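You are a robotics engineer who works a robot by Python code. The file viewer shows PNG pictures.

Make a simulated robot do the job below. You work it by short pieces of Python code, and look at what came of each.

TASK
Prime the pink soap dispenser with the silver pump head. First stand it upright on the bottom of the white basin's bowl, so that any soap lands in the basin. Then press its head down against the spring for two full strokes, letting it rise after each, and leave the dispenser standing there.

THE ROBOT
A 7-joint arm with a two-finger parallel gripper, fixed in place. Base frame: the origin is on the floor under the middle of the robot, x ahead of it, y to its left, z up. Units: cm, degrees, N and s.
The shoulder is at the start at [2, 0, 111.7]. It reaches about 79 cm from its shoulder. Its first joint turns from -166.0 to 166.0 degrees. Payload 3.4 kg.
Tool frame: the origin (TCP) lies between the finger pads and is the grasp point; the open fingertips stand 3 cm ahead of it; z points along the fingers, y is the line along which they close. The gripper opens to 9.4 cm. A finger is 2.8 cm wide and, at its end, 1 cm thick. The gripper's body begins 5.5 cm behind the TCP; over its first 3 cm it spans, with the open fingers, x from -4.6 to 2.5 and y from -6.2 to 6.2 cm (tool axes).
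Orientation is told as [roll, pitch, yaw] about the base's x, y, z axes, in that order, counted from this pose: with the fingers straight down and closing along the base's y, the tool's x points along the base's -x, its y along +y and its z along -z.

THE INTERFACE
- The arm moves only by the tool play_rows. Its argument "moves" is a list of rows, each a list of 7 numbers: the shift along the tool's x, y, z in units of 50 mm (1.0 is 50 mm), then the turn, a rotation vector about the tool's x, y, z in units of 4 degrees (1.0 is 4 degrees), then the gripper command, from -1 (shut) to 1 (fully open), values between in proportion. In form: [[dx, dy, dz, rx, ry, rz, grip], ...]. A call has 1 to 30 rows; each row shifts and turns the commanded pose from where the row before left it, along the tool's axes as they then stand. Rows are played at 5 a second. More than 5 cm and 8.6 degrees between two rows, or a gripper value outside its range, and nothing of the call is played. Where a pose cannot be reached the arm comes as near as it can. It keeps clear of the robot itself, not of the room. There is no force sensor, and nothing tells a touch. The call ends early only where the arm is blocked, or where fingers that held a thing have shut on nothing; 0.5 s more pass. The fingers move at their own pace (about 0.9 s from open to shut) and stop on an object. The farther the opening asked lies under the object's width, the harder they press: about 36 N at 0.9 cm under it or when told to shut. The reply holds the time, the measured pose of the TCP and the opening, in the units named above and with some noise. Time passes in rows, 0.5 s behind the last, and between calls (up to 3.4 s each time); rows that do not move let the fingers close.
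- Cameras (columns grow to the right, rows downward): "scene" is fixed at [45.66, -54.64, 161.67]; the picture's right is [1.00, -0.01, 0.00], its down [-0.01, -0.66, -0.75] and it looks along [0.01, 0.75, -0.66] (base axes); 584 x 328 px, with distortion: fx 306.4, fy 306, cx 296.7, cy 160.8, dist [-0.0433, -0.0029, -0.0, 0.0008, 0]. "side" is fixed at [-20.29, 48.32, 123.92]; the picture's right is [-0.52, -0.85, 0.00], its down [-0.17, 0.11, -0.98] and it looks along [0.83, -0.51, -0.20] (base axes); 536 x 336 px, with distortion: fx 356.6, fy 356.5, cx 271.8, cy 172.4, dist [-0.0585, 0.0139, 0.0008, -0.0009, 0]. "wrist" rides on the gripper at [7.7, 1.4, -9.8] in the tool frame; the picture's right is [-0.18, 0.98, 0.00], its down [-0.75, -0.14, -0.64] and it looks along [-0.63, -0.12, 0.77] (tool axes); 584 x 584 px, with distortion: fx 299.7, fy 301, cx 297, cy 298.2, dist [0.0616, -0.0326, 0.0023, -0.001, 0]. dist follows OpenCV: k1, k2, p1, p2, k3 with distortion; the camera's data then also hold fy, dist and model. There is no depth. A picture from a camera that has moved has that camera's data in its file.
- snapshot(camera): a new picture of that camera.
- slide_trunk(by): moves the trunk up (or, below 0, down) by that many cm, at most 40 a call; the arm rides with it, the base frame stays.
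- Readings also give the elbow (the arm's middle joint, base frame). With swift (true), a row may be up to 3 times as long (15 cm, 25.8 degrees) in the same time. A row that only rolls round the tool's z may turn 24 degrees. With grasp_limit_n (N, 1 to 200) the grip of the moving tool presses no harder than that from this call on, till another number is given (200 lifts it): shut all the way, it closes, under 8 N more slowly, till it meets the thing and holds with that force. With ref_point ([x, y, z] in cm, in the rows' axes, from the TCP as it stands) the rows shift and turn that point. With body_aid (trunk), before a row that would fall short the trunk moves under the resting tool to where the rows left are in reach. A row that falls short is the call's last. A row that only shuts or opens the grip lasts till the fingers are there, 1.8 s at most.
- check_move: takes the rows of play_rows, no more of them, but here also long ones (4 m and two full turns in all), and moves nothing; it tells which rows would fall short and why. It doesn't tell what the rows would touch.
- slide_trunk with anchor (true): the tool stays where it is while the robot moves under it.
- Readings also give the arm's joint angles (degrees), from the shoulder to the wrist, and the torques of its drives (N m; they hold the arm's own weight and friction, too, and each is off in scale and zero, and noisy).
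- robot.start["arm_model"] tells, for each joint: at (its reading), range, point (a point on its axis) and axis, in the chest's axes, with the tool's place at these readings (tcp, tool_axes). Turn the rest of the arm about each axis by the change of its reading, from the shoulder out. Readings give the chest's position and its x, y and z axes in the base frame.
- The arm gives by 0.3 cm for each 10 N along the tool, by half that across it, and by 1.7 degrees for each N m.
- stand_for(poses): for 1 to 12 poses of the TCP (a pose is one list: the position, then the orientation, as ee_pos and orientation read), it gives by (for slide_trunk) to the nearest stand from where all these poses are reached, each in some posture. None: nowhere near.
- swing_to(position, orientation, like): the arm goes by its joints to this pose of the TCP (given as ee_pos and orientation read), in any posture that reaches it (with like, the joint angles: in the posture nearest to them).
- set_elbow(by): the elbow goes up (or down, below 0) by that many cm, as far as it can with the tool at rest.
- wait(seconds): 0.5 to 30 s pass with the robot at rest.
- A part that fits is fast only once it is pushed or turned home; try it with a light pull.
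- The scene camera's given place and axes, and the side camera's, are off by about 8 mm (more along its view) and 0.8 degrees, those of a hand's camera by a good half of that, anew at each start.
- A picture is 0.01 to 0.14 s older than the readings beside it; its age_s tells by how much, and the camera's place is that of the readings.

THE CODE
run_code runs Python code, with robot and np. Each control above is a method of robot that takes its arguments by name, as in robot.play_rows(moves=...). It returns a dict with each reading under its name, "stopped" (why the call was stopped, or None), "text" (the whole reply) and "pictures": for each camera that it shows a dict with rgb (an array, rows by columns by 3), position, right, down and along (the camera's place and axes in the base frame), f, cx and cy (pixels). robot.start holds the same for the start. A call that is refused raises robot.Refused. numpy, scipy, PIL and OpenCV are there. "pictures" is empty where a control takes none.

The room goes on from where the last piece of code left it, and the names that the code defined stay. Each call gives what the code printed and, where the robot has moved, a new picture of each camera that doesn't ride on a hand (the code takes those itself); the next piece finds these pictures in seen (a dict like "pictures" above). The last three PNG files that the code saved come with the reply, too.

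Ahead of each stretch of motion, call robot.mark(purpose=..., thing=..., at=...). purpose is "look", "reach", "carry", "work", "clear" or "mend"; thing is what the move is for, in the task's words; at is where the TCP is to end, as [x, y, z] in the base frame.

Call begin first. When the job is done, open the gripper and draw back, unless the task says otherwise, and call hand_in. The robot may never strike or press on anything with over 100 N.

Request:
begin()

```text
The code runs in /workdir/runs/start0.
t: 0.0
ee_pos: [33.58, -1.42, 132.69]
orientation: [-0.2, 0.1, 0.0]
opening: 9.4
joint angles: [5.3, 7.2, 2.6, 67.7, -1.5, 105.1, -1.2]
joint torques: [-0.1, -8.17, 0.03, -5.2, -0.05, 0.05, 0.06]
elbow: [9.44, -0.68, 143.22]
trunk travel left (down, up): [-23.7, 14.9]
chest position: [0.07, 0.06, 111.61]
chest axes: [[1.0, -0.0002, -0.001], [0.0002, 1.0, -0.0007], [0.001, 0.0007, 1.0]]
at 0 s; pictures: scene, side
```

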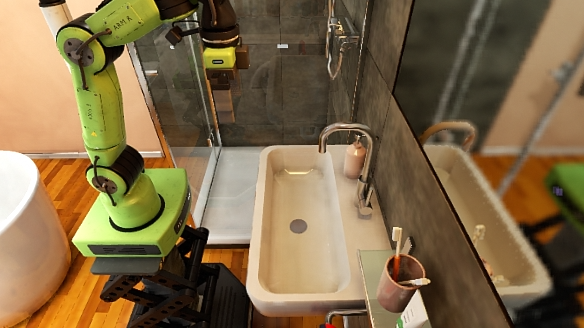

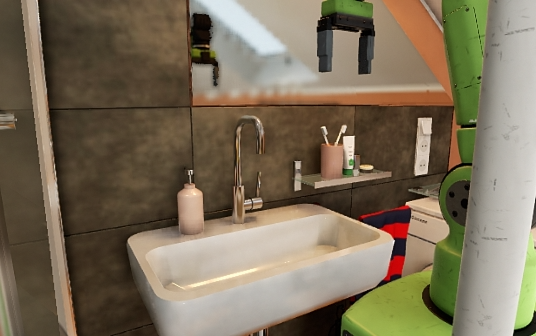

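```python
from PIL import Image
import cv2
print(robot.start.keys())
print(robot.start['arm_model'])
P=robot.start['pictures']
for k in P:
    print(k,{a:b for a,b in P[k].items() if a!='rgb'})
def crop(p,box,s,name):
    im=Image.fromarray(p['rgb']).crop(box)
    im=im.resize((im.width*s,im.height*s),Image.BICUBIC); im.save(name)
crop(P['scene'],(240,100,440,328),5,'a.png')
crop(P['side'],(110,100,400,336),4,'b.png')
w0=robot.snapshot(camera='wrist')
w0=w0['pictures']['wrist']
print({a:b for a,b in w0.items() if a!='rgb'})
crop(w0,(0,0,584,584),2,'c.png')
```

```text
dict_keys(['stopped', 'text', 't', 'ee_pos', 'orientation', 'opening', 'joint angles', 'joint torques', 'elbow', 'trunk travel left (down, up)', 'chest position', 'chest axes', 'pictures', 'arm_model'])
{'at': [5.25, 7.22, 2.64, 67.67, -1.48, 105.13, -1.2], 'range': [[-164.0, 164.0], [-84.0, 118.0], [-147.0, 147.0], [2.0, 147.0], [-84.0, 84.0], [-115.0, 115.0], [-172.0, 172.0]], 'point': [[1.9, -0.07, -15.35], [1.89, -0.08, 0.08], [3.09, -0.19, 9.66], [9.3, -0.62, 31.59], [26.26, -1.46, 39.76], [33.19, -1.6, 41.64], [33.19, -1.61, 34.64]], 'axis': [[0.001, 0.0007, -1.0], [0.0916, 0.9958, 0.0008], [0.1242, -0.0122, 0.9922], [0.0461, 0.9989, 0.0065], [0.2617, -0.0058, -0.9651], [0.0211, 0.9998, -0.0003], [0.0008, -0.0003, -1.0]], 'slides': [False, False, False, False, False, False, False], 'tcp': [33.2, -1.61, 21.14], 'tool_axes': [[-1.0, 0.0001, -0.0008], [0.0001, 1.0, -0.0003], [0.0008, -0.0003, -1.0]]}
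scene {'position': array([ 45.66, -54.64, 161.67]), 'right': array([ 1.    , -0.0098,  0.    ]), 'down': array([-0.0065, -0.6633, -0.7484]), 'along': array([ 0.0074,  0.7483, -0.6633]), 'f': 306.4, 'cx': 296.7, 'cy': 160.8, 'fy': 306.0, 'dist': array([-0.0433, -0.0029, -0.    ,  0.0008,  0.    ]), 'model': 'radial', 'age_s': 0.082}
wrist {'position': array([ 2.5680e+01, -3.0000e-02,  1.4243e+02]), 'right': array([ 0.186 ,  0.9825, -0.002 ]), 'down': array([ 0.7542, -0.1415,  0.6412]), 'along': array([ 0.6297, -0.1208, -0.7674]), 'f': 299.7, 'cx': 297.0, 'cy': 298.2, 'fy': 301.0, 'dist': array([ 0.0616, -0.0326,  0.0023, -0.001 ,  0.    ]), 'model': 'radial', 'age_s': 0.072}
side {'position': array([-20.29,  48.32, 123.92]), 'right': array([-0.5231, -0.8523,  0.    ]), 'down': array([-0.1738,  0.1067, -0.979 ]), 'along': array([ 0.8344, -0.5121, -0.2039]), 'f': 356.6, 'cx': 271.8, 'cy': 172.4, 'fy': 356.5, 'dist': array([-0.0585,  0.0139,  0.0008, -0.0009,  0.    ]), 'model': 'radial', 'age_s': 0.085}
{'position': array([ 2.5680e+01, -3.0000e-02,  1.4243e+02]), 'right': array([ 0.186 ,  0.9825, -0.002 ]), 'down': array([ 0.7542, -0.1415,  0.6412]), 'along': array([ 0.6297, -0.1208, -0.7674]), 'f': 299.7, 'cx': 297.0, 'cy': 298.2, 'fy': 301.0, 'dist': array([ 0.0616, -0.0326,  0.0023, -0.001 ,  0.    ]), 'model': 'radial', 'age_s': 0.072}
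at 0 s; pictures: a.png, b.png, c.png
```

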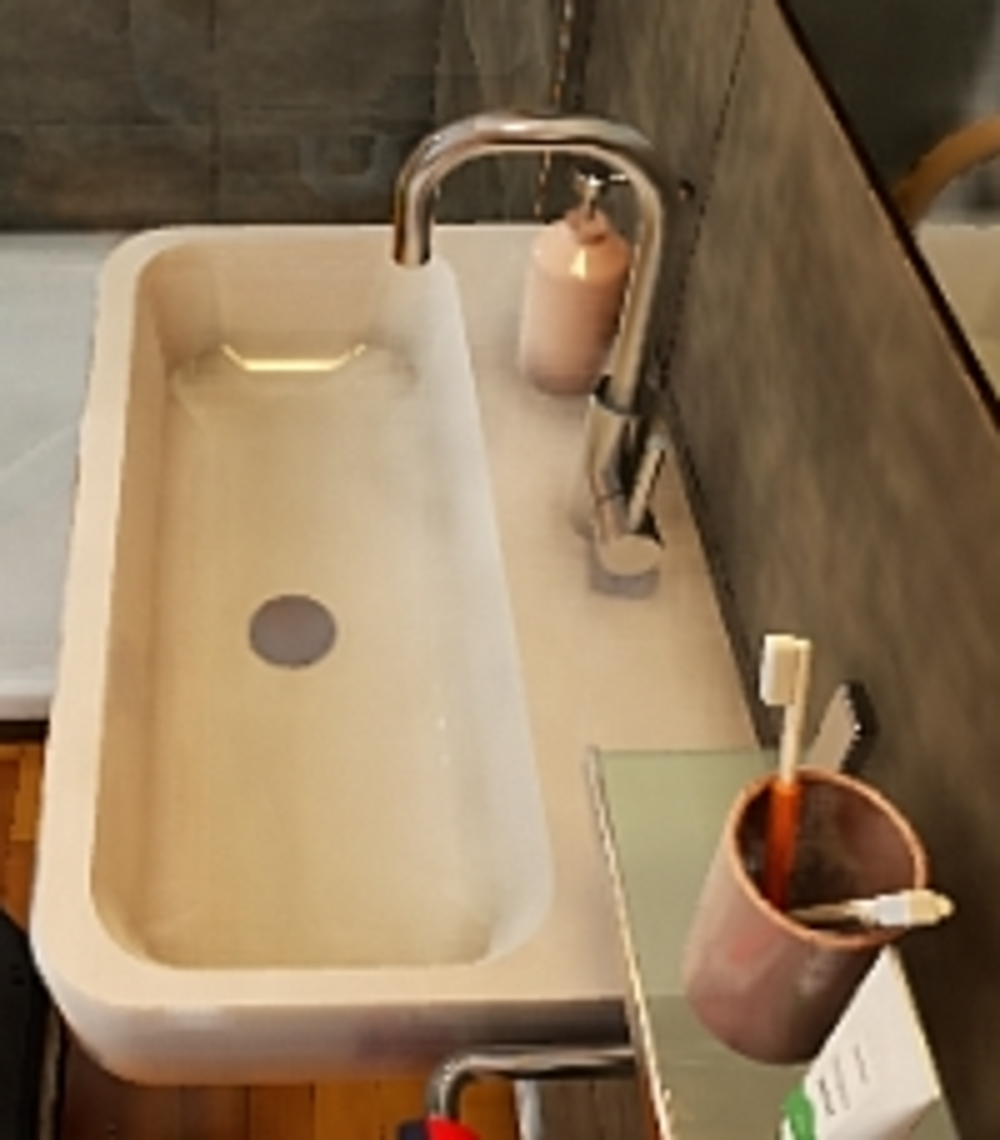

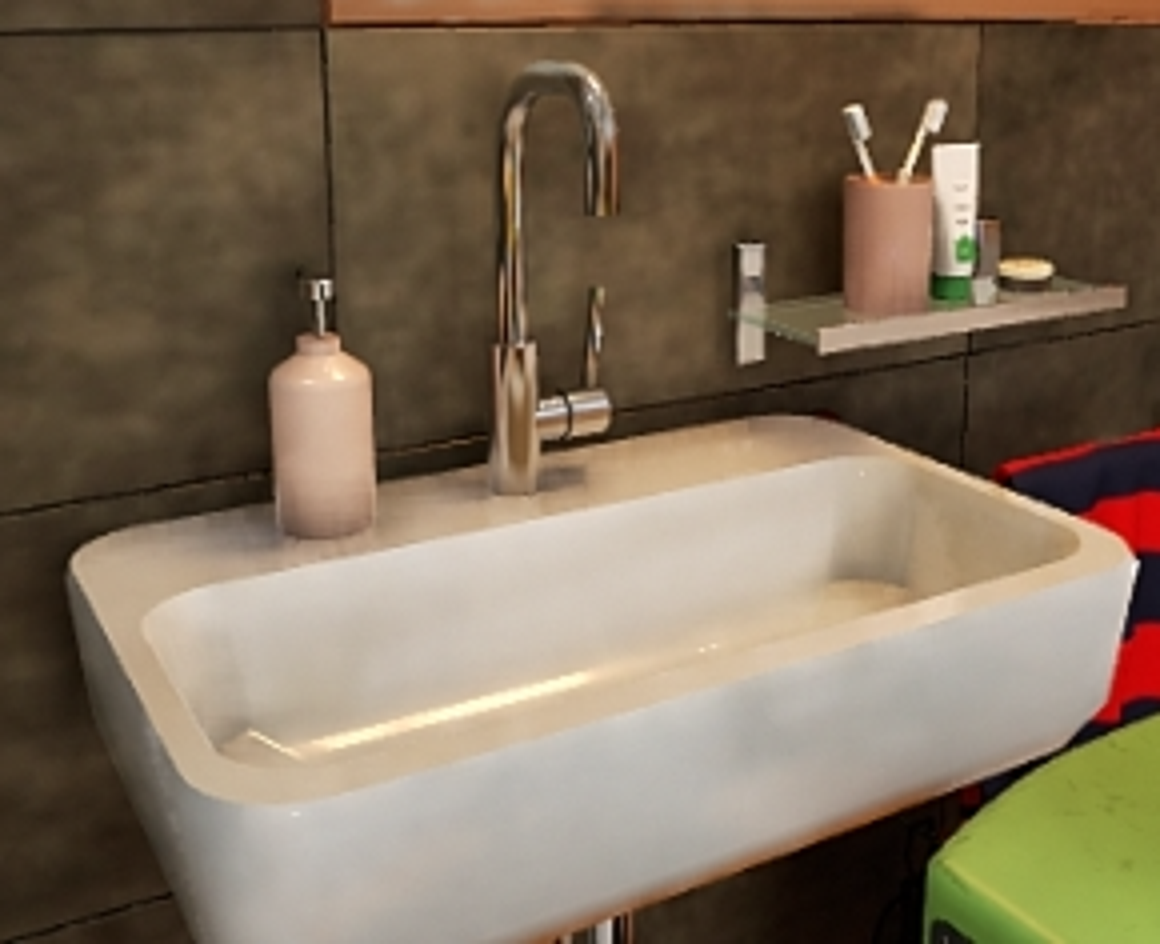

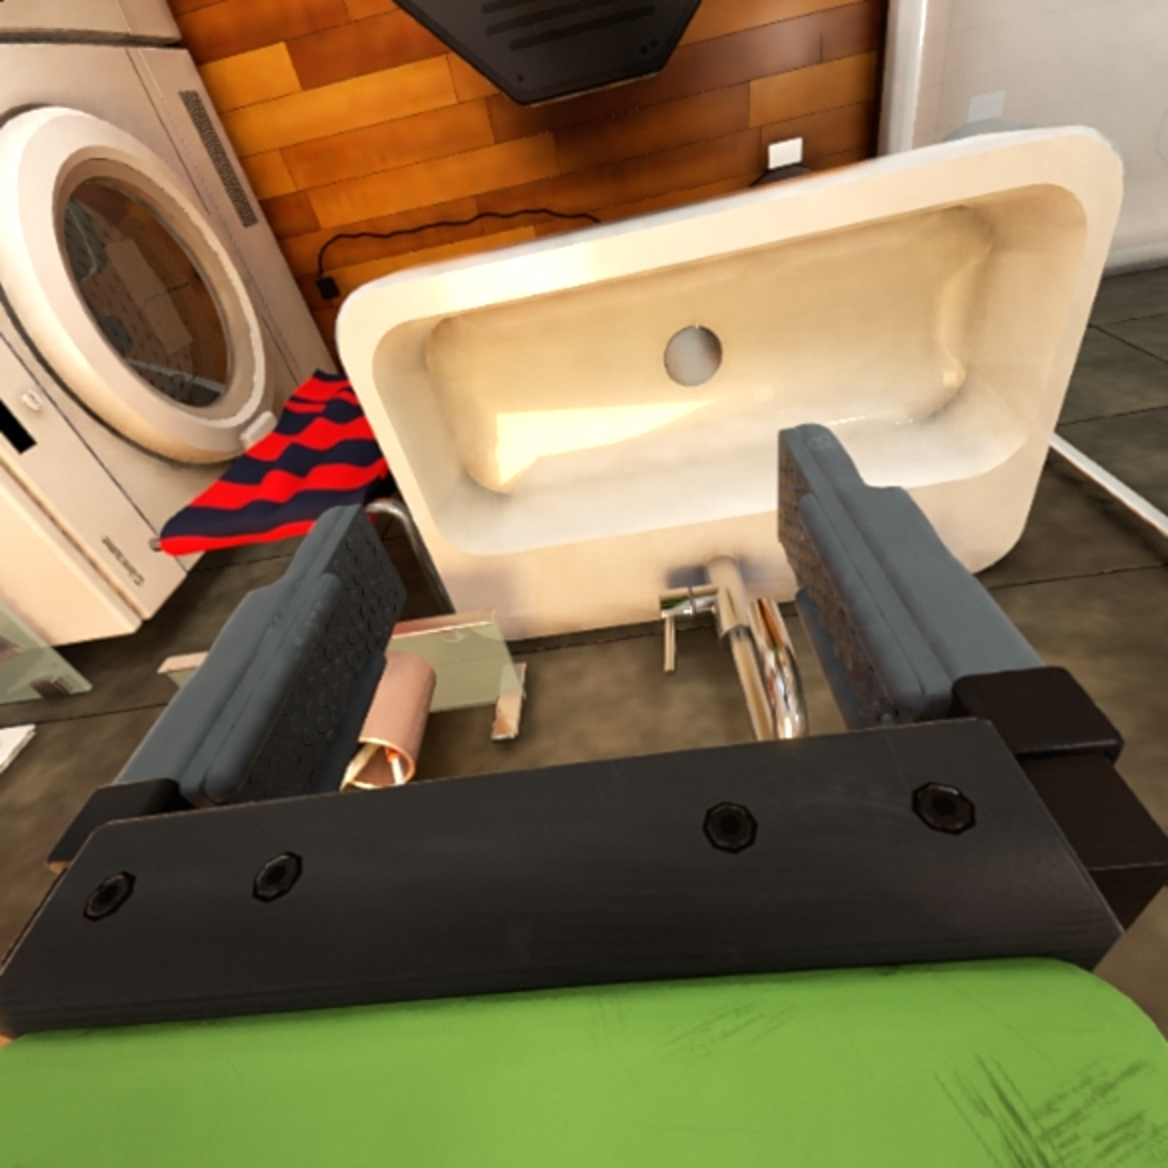

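```python
from scipy.spatial.transform import Rotation as Rot
from PIL import ImageDraw
np.set_printoptions(precision=2,suppress=True,linewidth=160)
def K(p): return np.array([[p['f'],0,p['cx']],[0,p['fy'],p['cy']],[0,0,1.]])
def CR(p): return np.array([p['right'],p['down'],p['along']])
def ray(p,uv):
    n=cv2.undistortPoints(np.array([[uv]],float),K(p),np.array(p['dist'],float))[0,0]
    d=CR(p).T@np.array([n[0],n[1],1]); return np.array(p['position'],float),d/np.linalg.norm(d)
def proj(p,X):
    X=np.atleast_2d(np.array(X,float)); Xc=(X-p['position'])@CR(p).T
    return cv2.projectPoints(Xc,np.zeros(3),np.zeros(3),K(p),np.array(p['dist'],float))[0][:,0]
def tri(*obs):
    A=np.zeros((3,3));b=np.zeros(3);rs=[ray(p,uv) for p,uv in obs]
    for o,d in rs:
        M=np.eye(3)-np.outer(d,d);A+=M;b+=M@o
    X=np.linalg.solve(A,b)
    return X,[round(float(np.linalg.norm(np.cross(X-o,d))),2) for o,d in rs]
def onplane(p,uv,v,ax=2):
    o,d=ray(p,uv); return o+d*(v-o[ax])/d[ax]
def grid(p,box,s,name,pts=None,step=10):
    im=Image.fromarray(p['rgb']).crop(box)
    im=im.resize((im.width*s,im.height*s),Image.BICUBIC); d=ImageDraw.Draw(im)
    for u in range((box[0]//step+1)*step,box[2],step):
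        x=(u-box[0]+.5)*s; d.line([x,0,x,8],fill='cyan'); d.text((x+2,8),str(u),fill='cyan')
    for v in range((box[1]//step+1)*step,box[3],step):
        y=(v-box[1]+.5)*s; d.line([0,y,8,y],fill='cyan'); d.text((10,y-4),str(v),fill='cyan')
    if pts is not None:
        for u,v in proj(p,pts):
            x=(u-box[0]+.5)*s;y=(v-box[1]+.5)*s; d.ellipse([x-1.5,y-1.5,x+1.5,y+1.5],fill='lime')
    im.save(name)
sc,sd=P['scene'],P['side']
fa=lambda x,y:(240+x/5-.5,100+y/5-.5)
fb=lambda x,y:(110+x/4-.5,100+y/4-.5)
fc=lambda x,y:(x/2-.5,y/2-.5)
print('head top',tri((sc,fa(590,180)),(sd,fb(318,281))))
print('neck top',tri((sc,fa(587,218)),(sd,fb(318,337))))
print('spout',tri((sc,fa(412,260)),(sd,fb(602,214))))
print('drain',tri((sc,fa(292,631)),(w0,fc(693,355))))
print('tap base',tri((sd,fb(514,490)),(w0,fc(722,570))))
print('lever top',tri((sc,fa(660,440)),(sd,fb(598,288)),(w0,fc(670,670))))
grid(sc,(330,115,385,190),14,'a.png',step=5)
grid(sd,(165,160,220,245),13,'b.png',step=5)
```

```text
head top (array([ 65.01,  20.06, 106.07]), [0.39, 0.39])
neck top (array([ 65.23,  20.31, 102.64]), [0.15, 0.15])
spout (array([ 52.91,   6.51, 110.93]), [0.24, 0.24])
drain (array([46.97,  5.55, 80.54]), [0.39, 0.39])
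tap base (array([67.72,  5.98, 89.3 ]), [0.29, 0.29])
lever top (array([ 65.95,  -0.51, 104.1 ]), [0.47, 0.55, 0.77])
at 0 s; pictures: a.png, b.png
```

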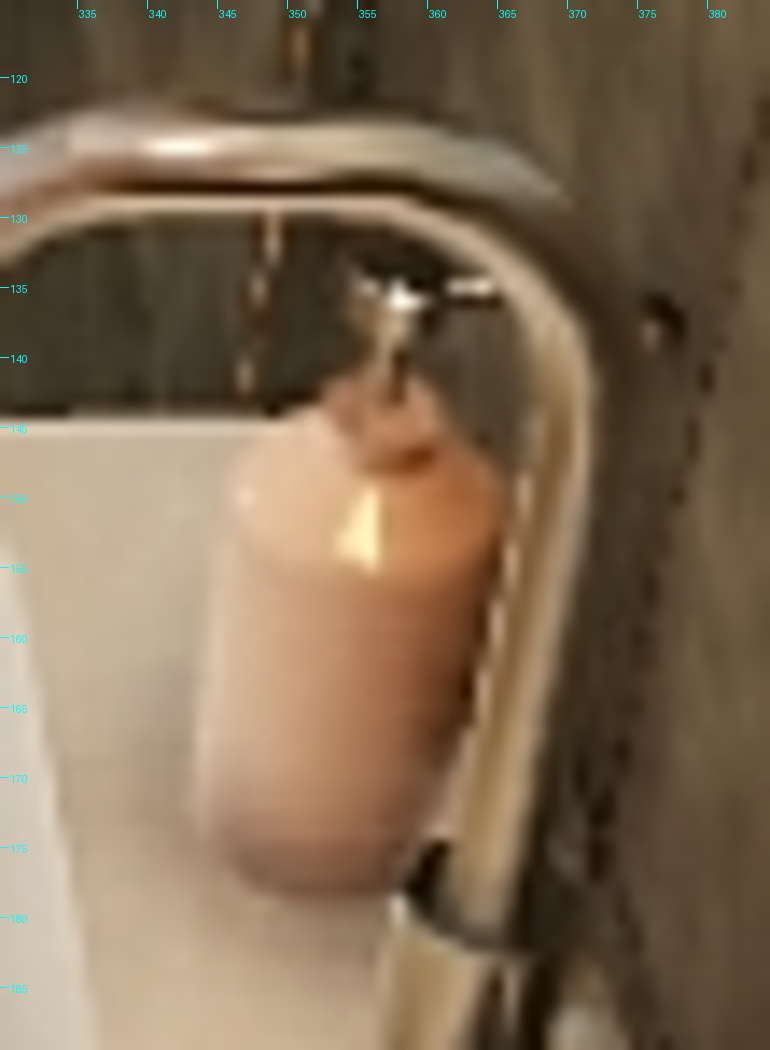

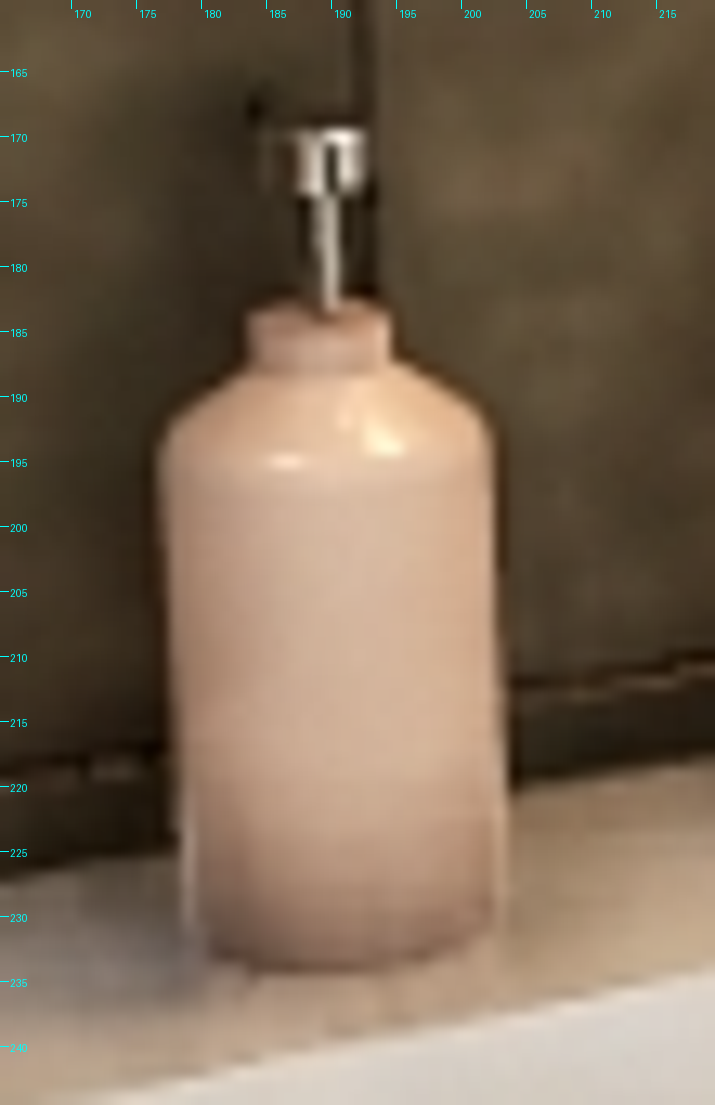

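```python
def atrange(p,uv,C):
    o,d=ray(p,uv); n=np.array([C[0]-o[0],C[1]-o[1],0]); n/=np.linalg.norm(n)
    return o+d*((np.array([C[0],C[1],0])-o)@n)/(d@n)
C=(65.2,20.2)
for nm,uv in dict(top=(189,169.3),hb=(189,174.5),neck=(189,183.3),neckb=(189,187.5),shL=(176.7,194),shR=(202.6,193),bL=(178.4,230),bR=(203.7,229),hL=(184.6,172),hR=(192.7,172)).items():
    print(nm,atrange(sd,uv,C))
print('front bottom',atrange(sd,(190,234.3),(65.2-2.8,20.2+.9)))
for z in (89,90,91):
    print('z',z)
    for nm,uv in dict(innerfar=fa(290,243),innernear=fa(300,967),innerleft1=fa(133,300),innerleft2=fa(91,870),innerright1=fa(461,310),innerright2=fa(552,860),outl=fa(30,920),outfar=fa(300,226),outnear=fa(300,1003),wall=fa(720,620)).items():
        print('  sc',nm,onplane(sc,uv,z))
    for nm,uv in dict(innerback=fb(480,527),innerfront=fb(600,685),innerleft=fb(175,690),innerright=fb(1000,492),wall=fb(620,435)).items():
        print('  sd',nm,onplane(sd,uv,z))
    for nm,uv in dict(innerback=fc(650,531),innerfront=fc(700,259),innerleft=fc(1058,330),innerright=fc(405,455),wall=fc(600,631)).items():
        print('  w',nm,onplane(w0,uv,z))
```

```text
top [ 65.21  20.23 106.48]
hb [ 65.23  20.29 105.15]
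neck [ 65.26  20.39 102.88]
neckb [ 65.28  20.44 101.79]
shL [ 66.25  23.4  100.27]
shR [ 64.23  17.26 100.14]
bL [66.29 23.5  90.64]
bR [64.27 17.37 90.38]
hL [ 65.56  21.29 105.84]
hR [ 64.93  19.39 105.75]
front bottom [62.59 21.67 90.35]
z 89
  sc innerfar [46.84 34.53 89.  ]
  sc innernear [ 46.66 -20.88  89.  ]
  sc innerleft1 [35.48 28.16 89.  ]
  sc innerleft2 [ 36.14 -15.75  89.  ]
  sc innerright1 [58.95 26.84 89.  ]
  sc innerright2 [ 59.62 -15.43  89.  ]
  sc outl [ 33.33 -18.41  89.  ]
  sc outfar [47.63 36.57 89.  ]
  sc outnear [ 46.63 -22.65  89.  ]
  sc wall [71.5 -0.5 89. ]
  sd innerback [62.56 10.78 89.  ]
  sd innerfront [38.84 15.01 89.  ]
  sd innerleft [49.63 34.06 89.  ]
  sd innerright [ 49.18 -23.92  89.  ]
  sd wall [75.29 -7.56 89.  ]
  w innerback [61.6  -0.99 89.  ]
  w innerfront [37.25  6.05 89.  ]
  w innerleft [48.2  34.76 89.  ]
  w innerright [ 48.63 -23.11  89.  ]
  w wall [74.85 -8.83 89.  ]
z 90
  sc innerfar [46.83 33.3  90.  ]
  sc innernear [ 46.65 -21.35  90.  ]
  sc innerleft1 [35.62 27.02 90.  ]
  sc innerleft2 [ 36.27 -16.28  90.  ]
  sc innerright1 [58.77 25.72 90.  ]
  sc innerright2 [ 59.42 -15.97  90.  ]
  sc outl [ 33.5  -18.91  90.  ]
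  sc outfar [47.6  35.32 90.  ]
  sc outnear [ 46.62 -23.09  90.  ]
  sc wall [71.14 -1.25 90.  ]
  sd innerback [60.18 11.86 90.  ]
  sd innerfront [37.15 15.96 90.  ]
  sd innerleft [47.62 34.46 90.  ]
  sd innerright [ 47.19 -21.86  90.  ]
  sd wall [72.55 -5.96 90.  ]
  w innerback [60.93 -0.97 90.  ]
  w innerfront [37.03  5.93 90.  ]
  w innerleft [47.78 34.11 90.  ]
  w innerright [ 48.2  -22.68  90.  ]
  w wall [73.93 -8.66 90.  ]
z 91
  sc innerfar [46.81 32.08 91.  ]
  sc innernear [ 46.63 -21.81  91.  ]
  sc innerleft1 [35.76 25.88 91.  ]
  sc innerleft2 [ 36.4  -16.82  91.  ]
  sc innerright1 [58.59 24.6  91.  ]
  sc innerright2 [ 59.23 -16.51  91.  ]
  sc outl [ 33.67 -19.4   91.  ]
  sc outfar [47.57 34.06 91.  ]
  sc outnear [ 46.6  -23.53  91.  ]
  sc wall [70.79 -1.99 91.  ]
  sd innerback [57.81 12.93 91.  ]
  sd innerfront [35.46 16.92 91.  ]
  sd innerleft [45.62 34.87 91.  ]
  sd innerright [ 45.2  -19.79  91.  ]
  sd wall [69.81 -4.36 91.  ]
  w innerback [60.26 -0.95 91.  ]
  w innerfront [36.82  5.82 91.  ]
  w innerleft [47.36 33.45 91.  ]
  w innerright [ 47.77 -22.25  91.  ]
  w wall [73.01 -8.5  91.  ]
at 0 s; pictures: none, as the robot has not moved
```

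```python
grid(sc,(150,0,270,130),8,'a.png')
grid(sd,(290,0,400,90),8,'b.png')
AM=robot.start['arm_model']
chest0=np.array(robot.start['chest position']);chA=np.array(robot.start['chest axes']).T
def fk(q,chest=chest0):
    R=np.eye(3);t=np.zeros(3);pts=[]
    for i in range(7):
        p=np.array(AM['point'][i]);a=np.array(AM['axis'][i]);a=a/np.linalg.norm(a)
        pts.append(R@p+t)
        Ri=Rot.from_rotvec(a*np.radians(q[i]-AM['at'][i])).as_matrix()
        t=R@(p-Ri@p)+t;R=R@Ri
    return chA@(R@np.array(AM['tcp'])+t)+chest,chA@R@np.array(AM['tool_axes']).T,np.array(pts)@chA.T+chest
R0=np.diag([-1.,1,-1])
def o2R(o): return Rot.from_euler('xyz',o,degrees=True).as_matrix()@R0
def R2o(R): return Rot.from_matrix(R@R0).as_euler('xyz',degrees=True)
def tiltR(head,tilt,roll):
    return Rot.from_euler('z',head,degrees=True).as_matrix()@Rot.from_euler('y',-tilt,degrees=True).as_matrix()@Rot.from_euler('z',roll,degrees=True).as_matrix()@R0
from scipy.optimize import least_squares
lo,hi=np.array(AM['range']).T
def ik(p,R,q0,w=0.003):
    def f(q):
        a,b,_=fk(q); return np.r_[a-p,Rot.from_matrix(b@R.T).as_rotvec()*30,w*(q-q0)]
    r=least_squares(f,np.clip(q0,lo+.01,hi-.01),bounds=(lo,hi)); return r.x,np.linalg.norm(r.fun[:6])
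q0=np.array(robot.start['joint angles'])
print(fk(q0)[0])
for nm,p,h,t,r in [('pickA',(65.2,20.2,97.3),0,45,180),('pickA',(65.2,20.2,97.3),8,45,180),('placeA',(48.5,19,87.8),0,45,180),('pressA',(48.5,19,100),0,0,180),('pickB',(65.2,20.2,97.3),0,45,0),('placeB',(48,15,87.8),-70,45,0),('placeB',(49,15,87.8),-50,45,0)]:
    for s in ((160,-160) if r else (0,)):
        qq=np.array([-20,50,0,60,0,40,s]);q,e=ik(np.array(p),tiltR(h,t,r),qq);print(nm,h,q,round(e,2),fk(q)[2][[3,5]].ravel())
```

```text
[ 33.29  -1.59 132.72]
pickA 0 [-13.6   66.12  33.26  58.33  40.35   3.84 172.  ] 0.0 [ 31.26   9.01 122.09  50.71  20.21 111.8 ]
pickA 0 [ -27.86   62.17   -7.91   63.9    11.88   12.69 -160.25] 0.0 [ 28.75  13.61 123.7   50.71  20.21 111.8 ]
pickA 8 [-12.08  62.75  25.49  64.73  27.14   4.78 172.  ] 0.0 [ 31.03   7.71 123.67  50.85  18.19 111.8 ]
pickA 8 [ -24.52   60.55   -6.91   67.07    4.95    8.81 -167.2 ] 0.0 [ 29.16  11.94 124.54  50.85  18.2  111.8 ]
placeA 0 [  9.45  95.48  90.31  98.27  84.   -48.71 172.  ] 3.9 [ 34.14  -1.89 108.63  37.32  17.47 101.56]
placeA 0 [ -38.07   57.56   -3.65  111.61   24.65  -25.06 -139.63] 0.0 [ 24.93  17.7  126.06  34.01  19.02 102.3 ]
pressA 0 [-14.08  53.07  29.86  65.44  46.27  56.58 172.  ] 0.0 [ 28.24   8.34 128.64  48.51  19.01 120.5 ]
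pressA 0 [ -22.01   48.38    0.72   71.92    1.07   59.7  -158.44] 0.0 [ 26.37   9.9  130.5   48.5   19.01 120.5 ]
pickB 0 [-25.73  62.09  -2.19  63.49  16.1   12.08  15.91] 0.0 [ 29.09  12.91 123.72  50.71  20.21 111.8 ]
placeB -70 [-43.62  76.2   -4.04  61.57  58.31  44.91  69.94] 0.0 [ 25.35  21.94 116.03  43.05  28.63 102.29]
placeB -50 [-42.35  67.59  -1.71  82.96  47.83  22.05  69.81] 0.0 [ 24.99  20.84 120.78  39.69  26.11 102.29]
at 0 s; pictures: a.png, b.png
```

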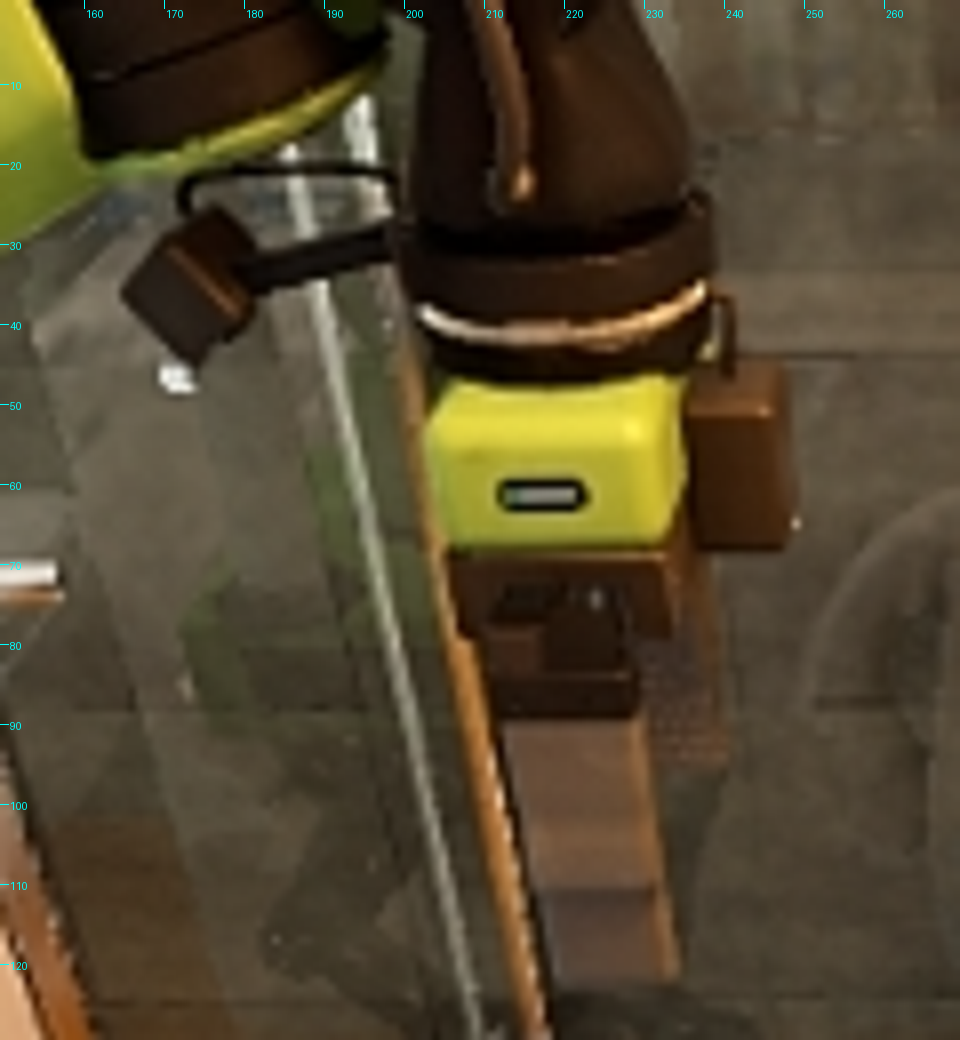

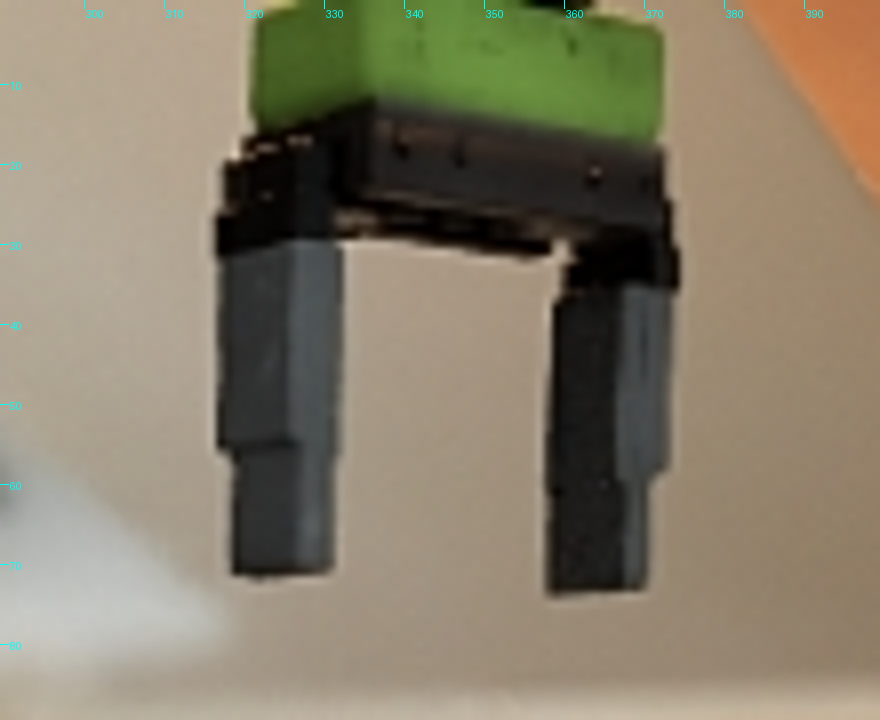

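```python
from scipy.spatial.transform import Slerp
def read(n=6):
    rs=[robot.snapshot(camera='side') for _ in range(n)]
    return rs
rs=read()
print(rs[0].keys())
for r in rs: print(r.get('ee_pos'),r.get('orientation'),r.get('joint torques'))
def rows_for(p,R,poses):
    out=[]
    for (pn,Rn,g) in poses:
        d=R.T@(pn-p)/5; rv=Rot.from_matrix(R.T@Rn).as_rotvec(degrees=True)/4
        out.append([*map(float,d),*map(float,rv),float(g)]);p,R=pn,Rn
    return out
def ease(n,a=0.25):
    t=np.arange(1,n+1)/n; v=1/(1-a)
    return np.where(t<a,v*t*t/(2*a),np.where(t>1-a,1-v*(1-t)**2/(2*a),v*(t-a/2)))
def bez(c,s):
    c=[np.array(x,float) for x in c]
    while len(c)>1: c=[(1-s)*a+s*b for a,b in zip(c,c[1:])]
    return c[0]
tap=np.array([[66.5,6,z] for z in np.arange(90,117)]+[[x,6.2,119.5] for x in np.arange(54,66)]+[[53,6.4,z] for z in np.arange(111,119)])
def box(x,y,z): return np.array([[a,b,c] for a in np.linspace(*x,4) for b in np.linspace(*y,5) for c in np.linspace(*z,5)])
HAND=np.vstack([box((-1.4,1.4),(-6.2,6.2),(-5.5,3)),box((-4.6,2.5),(-6.2,6.2),(-11,-5.5)),box((6.5,10.5),(0,3),(-13,-9)),box((-4.5,4.5),(-4.5,4.5),(-25,-11))])
def clr(p,R): 
    W=HAND@R.T+p; return np.min(np.linalg.norm(W[:,None]-tap[None],axis=2))-1.2
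cp=np.array(robot.start['ee_pos']);cR=o2R(robot.start['orientation'])
HD,TL=-10,42
Rg=tiltR(HD,TL,180); G=np.array([65.2,20.2,97.3])
pre=G-10*Rg[:,2]
n=27
poses=[]
for s in ease(n,0.18):
    R=Rot.from_rotvec(np.array([np.sin(np.radians(HD)),-np.cos(np.radians(HD)),0])*np.radians(TL)*s).as_matrix()@Rot.from_euler('z',170*s,degrees=True).as_matrix()@R0
    poses.append((bez([cp,(38,14,128),pre-12*Rg[:,2],pre],s),R,1))
rows=rows_for(cp,cR,poses)
print(np.max(np.linalg.norm(np.array(rows)[:,:3],axis=1))*5,np.max(np.linalg.norm(np.array(rows)[:,3:6],axis=1))*4)
q=q0.copy()
for p,R,g in poses[::2]:
    q,e=ik(p,R,q);print(p,round(clr(p,R),1),q,round(e,2))
print(robot.check_move(moves=rows)['text'])
```

```text
dict_keys(['stopped', 'text', 'taken', 'pictures'])
None None None
None None None
None None None
None None None
None None None
None None None
2.244286921599491 7.908936418964474
[ 33.64  -1.21 132.62] 20.3 [  4.87   7.68   2.93  67.29  -1.62 104.85  -1.21] 0.0
[ 34.18   0.48 132.05] 19.9 [  3.1    7.18   3.97  69.34  -4.02 101.8   -2.36] 0.0
[ 35.43   3.68 130.69] 17.5 [ -3.48   7.26   0.88  72.49 -13.37  95.68  -2.15] 0.0
[ 37.26   7.25 128.68] 12.8 [-23.44   9.49 -19.37  74.53 -27.46  87.88  -3.05] 0.01
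[ 39.36  10.46 126.36] 8.8 [-42.99  13.72 -40.4   76.56 -32.17  79.08 -13.79] 0.01
[ 41.68  13.29 123.78] 6.6 [-52.66  19.31 -51.55  78.16 -34.01  70.23 -27.03] 0.0
[ 44.15  15.73 121.01] 6.4 [-56.98  25.67 -57.76  78.9  -35.75  61.57 -40.2 ] 0.0
[ 46.72  17.76 118.12] 9.2 [-58.79  32.45 -61.82  78.84 -37.35  53.19 -53.18] 0.0
[ 49.34  19.37 115.18] 8.1 [-59.32  39.41 -64.9   78.08 -38.62  45.19 -65.93] 0.0
[ 51.94  20.54 112.25] 5.9 [-59.15  46.39 -67.59  76.77 -39.49  37.6  -78.41] 0.0
[ 54.47  21.26 109.41] 6.5 [-58.59  53.29 -70.24  75.11 -39.92  30.42 -90.61] 0.0
[ 56.77  21.51 106.8 ] 7.9 [ -57.85   59.76  -72.98   73.43  -39.93   23.85 -102.07] 0.0
[ 58.16  21.43 105.23] 8.2 [ -57.33   63.81  -74.91   72.45  -39.74   19.75 -109.31] 0.0
[ 58.61  21.36 104.73] 8.3 [ -57.15   65.14  -75.58   72.16  -39.64   18.4  -111.71] 0.0
every row is in reach
at 0 s; pictures: scene, side
```

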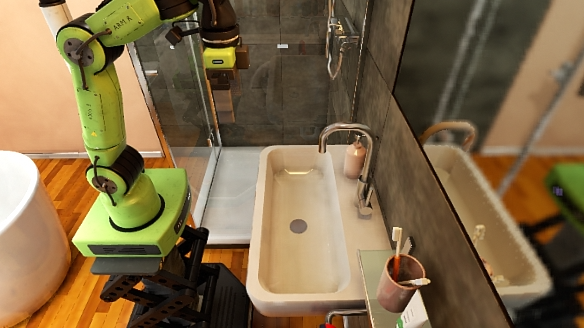

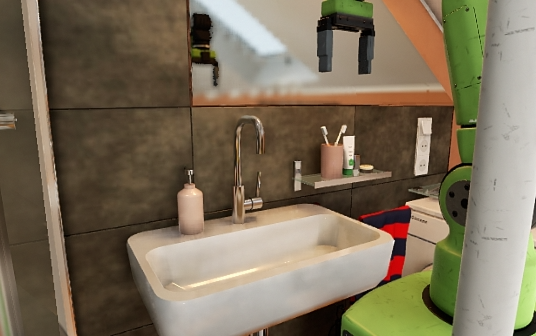

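```python
LOG=[]
def play(poses,**kw):
    global cp,cR,last
    r=robot.play_rows(moves=rows_for(cp,cR,poses),**kw)
    cp,cR=poses[-1][0].copy(),poses[-1][1].copy(); last=r; LOG.append((cp,cR,r))
    print(r['text']); print('cmd',cp,R2o(cR),'err',np.array(r['ee_pos'])-cp,Rot.from_matrix(o2R(r['orientation'])@cR.T).as_rotvec(degrees=True))
    return r
def snap(c='wrist'): return robot.snapshot(camera=c)['pictures'][c]
poses=[(bez([cp,(38,16,128),pre-12*Rg[:,2],pre],s),R,1) for s,(_,R,_) in zip(ease(n,0.18),poses)]
robot.mark(purpose='reach',thing='pink soap dispenser',at=[float(x) for x in G-Rg[:,2]])
play(poses)
w1=snap(); print({a:b for a,b in w1.items() if a!='rgb'})
def circ(c,r,z,n=24): return np.array([[c[0]+r*np.cos(a),c[1]+r*np.sin(a),z] for a in np.linspace(0,2*np.pi,n,endpoint=False)])
def bottle(c,z0): return np.vstack([circ(c,3.22,z0+.3),circ(c,3.22,z0+9.9),circ(c,1.4,z0+12.6,12),circ(c,1,z0+16.2,12)])
grid(w1,(0,0,584,584),2,'a.png',bottle(C,90.3),step=50)
```

```text
t: 6.4
ee_pos: [58.29, 21.41, 105.01]
orientation: [-0.3, 41.9, 169.8]
opening: 9.4
joint angles: [-58.0, 72.3, -92.8, 69.9, -55.9, 10.5, -101.2]
joint torques: [-0.48, -17.31, -6.68, -1.18, 1.26, -0.01, 0.13]
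elbow: [21.23, 24.12, 121.78]
joints allow a turn about the tool's z of: [360.0, -90.0]
trunk travel left (down, up): [-23.7, 14.9]
chest position: [0.19, 0.26, 111.73]
chest axes: [[1.0, 0.0, -0.0016], [0.0, 1.0, -0.0018], [0.0016, 0.0018, 1.0]]
cmd [ 58.61  21.36 104.73] [  0.  42. 170.] err [-0.32  0.05  0.28] [0.24 0.06 0.  ]
{'position': array([ 57.26,  20.17, 117.22]), 'right': array([-0.3 , -0.94, -0.13]), 'down': array([-0.95,  0.31, -0.03]), 'along': array([ 0.06,  0.11, -0.99]), 'f': 299.7, 'cx': 297.0, 'cy': 298.2, 'fy': 301.0, 'dist': array([ 0.06, -0.03,  0.  , -0.  ,  0.  ]), 'model': 'radial', 'age_s': 0.094}
at 6 s; pictures: scene, side, a.png
```

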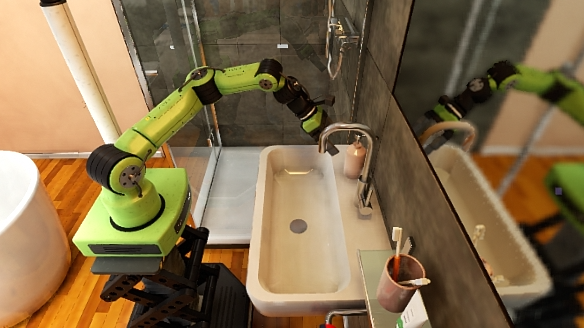

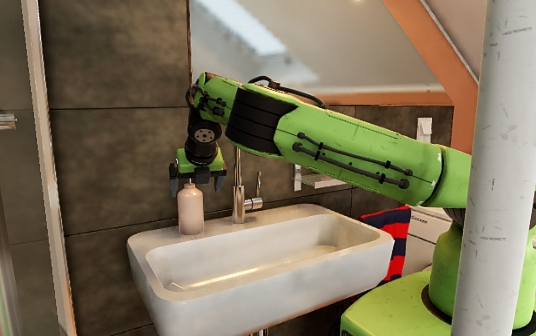

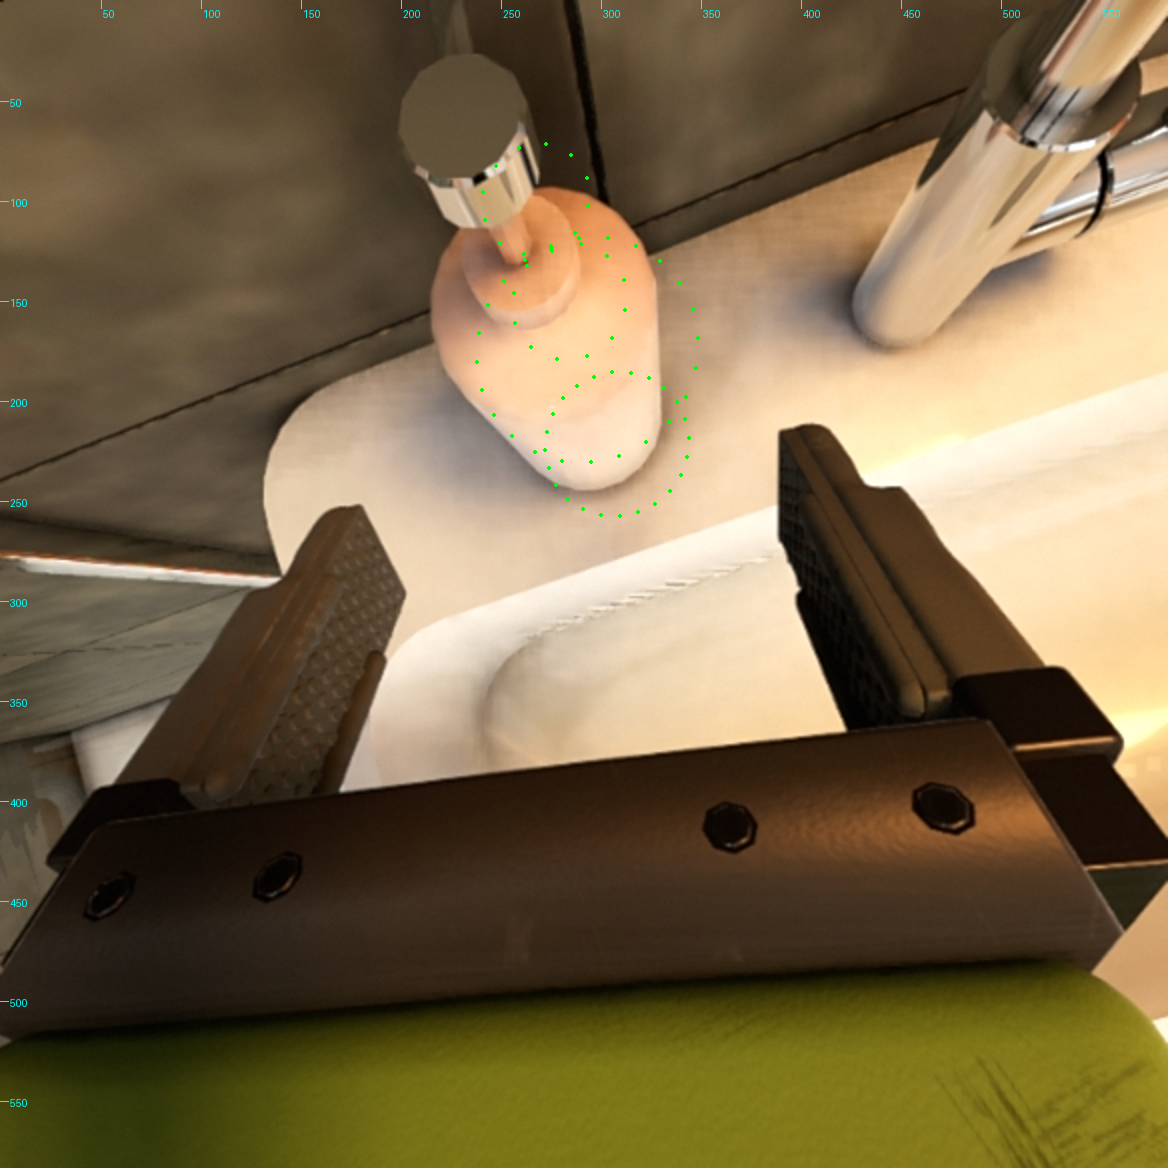

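```python
np.set_printoptions(precision=3)
def toolpose(r): return np.array(r['ee_pos']),o2R(r['orientation'])
p1,R1=toolpose(last); p0,Rs0=toolpose(robot.start)
for p,R,w in((p0,Rs0,w0),(p1,R1,w1)):
    print(R.T@(w['position']-p),CR(w)@R)
tips=np.array([[1.4,-4.7,3],[-1.4,-4.7,3],[1.4,4.7,3],[-1.4,4.7,3]])
print(proj(w1,tips@R1.T+p1), [fc(*x) for x in((360,505),(405,593),(779,432),(779,540))])
edges=np.array([[x,y,z] for x in(1.4,-1.4) for y in(4.7,-4.7) for z in np.arange(-5,3.1,1)]+[[2.5,y,-5.5] for y in np.arange(-4,4.1,1)]+[[1.4,5.7,3],[1.4,-5.7,3],[-1.4,5.7,3],[-1.4,-5.7,3]])
grid(w1,(20,180,584,450),3,'a.png',edges@R1.T+p1,step=20)
grid(sd,(305,10,385,85),12,'b.png',edges@Rs0.T+p0,step=5)
grid(sc,(195,55,255,130),12,'c.png',edges@Rs0.T+p0,step=5)
sc1,sd1=seen['scene'],seen['side']
```

```text
[ 7.917  1.356 -9.731] [[-0.186  0.982 -0.002]
 [-0.753 -0.144 -0.642]
 [-0.631 -0.118  0.767]]
[ 7.563  1.352 -9.626] [[-0.184  0.983  0.001]
 [-0.755 -0.141 -0.641]
 [-0.63  -0.118  0.768]]
[[195.301 243.33 ]
 [216.454 289.288]
 [398.64  208.183]
 [396.768 261.831]] [(179.5, 252.0), (202.0, 296.0), (389.0, 215.5), (389.0, 269.5)]
at 6 s; pictures: a.png, b.png, c.png
```

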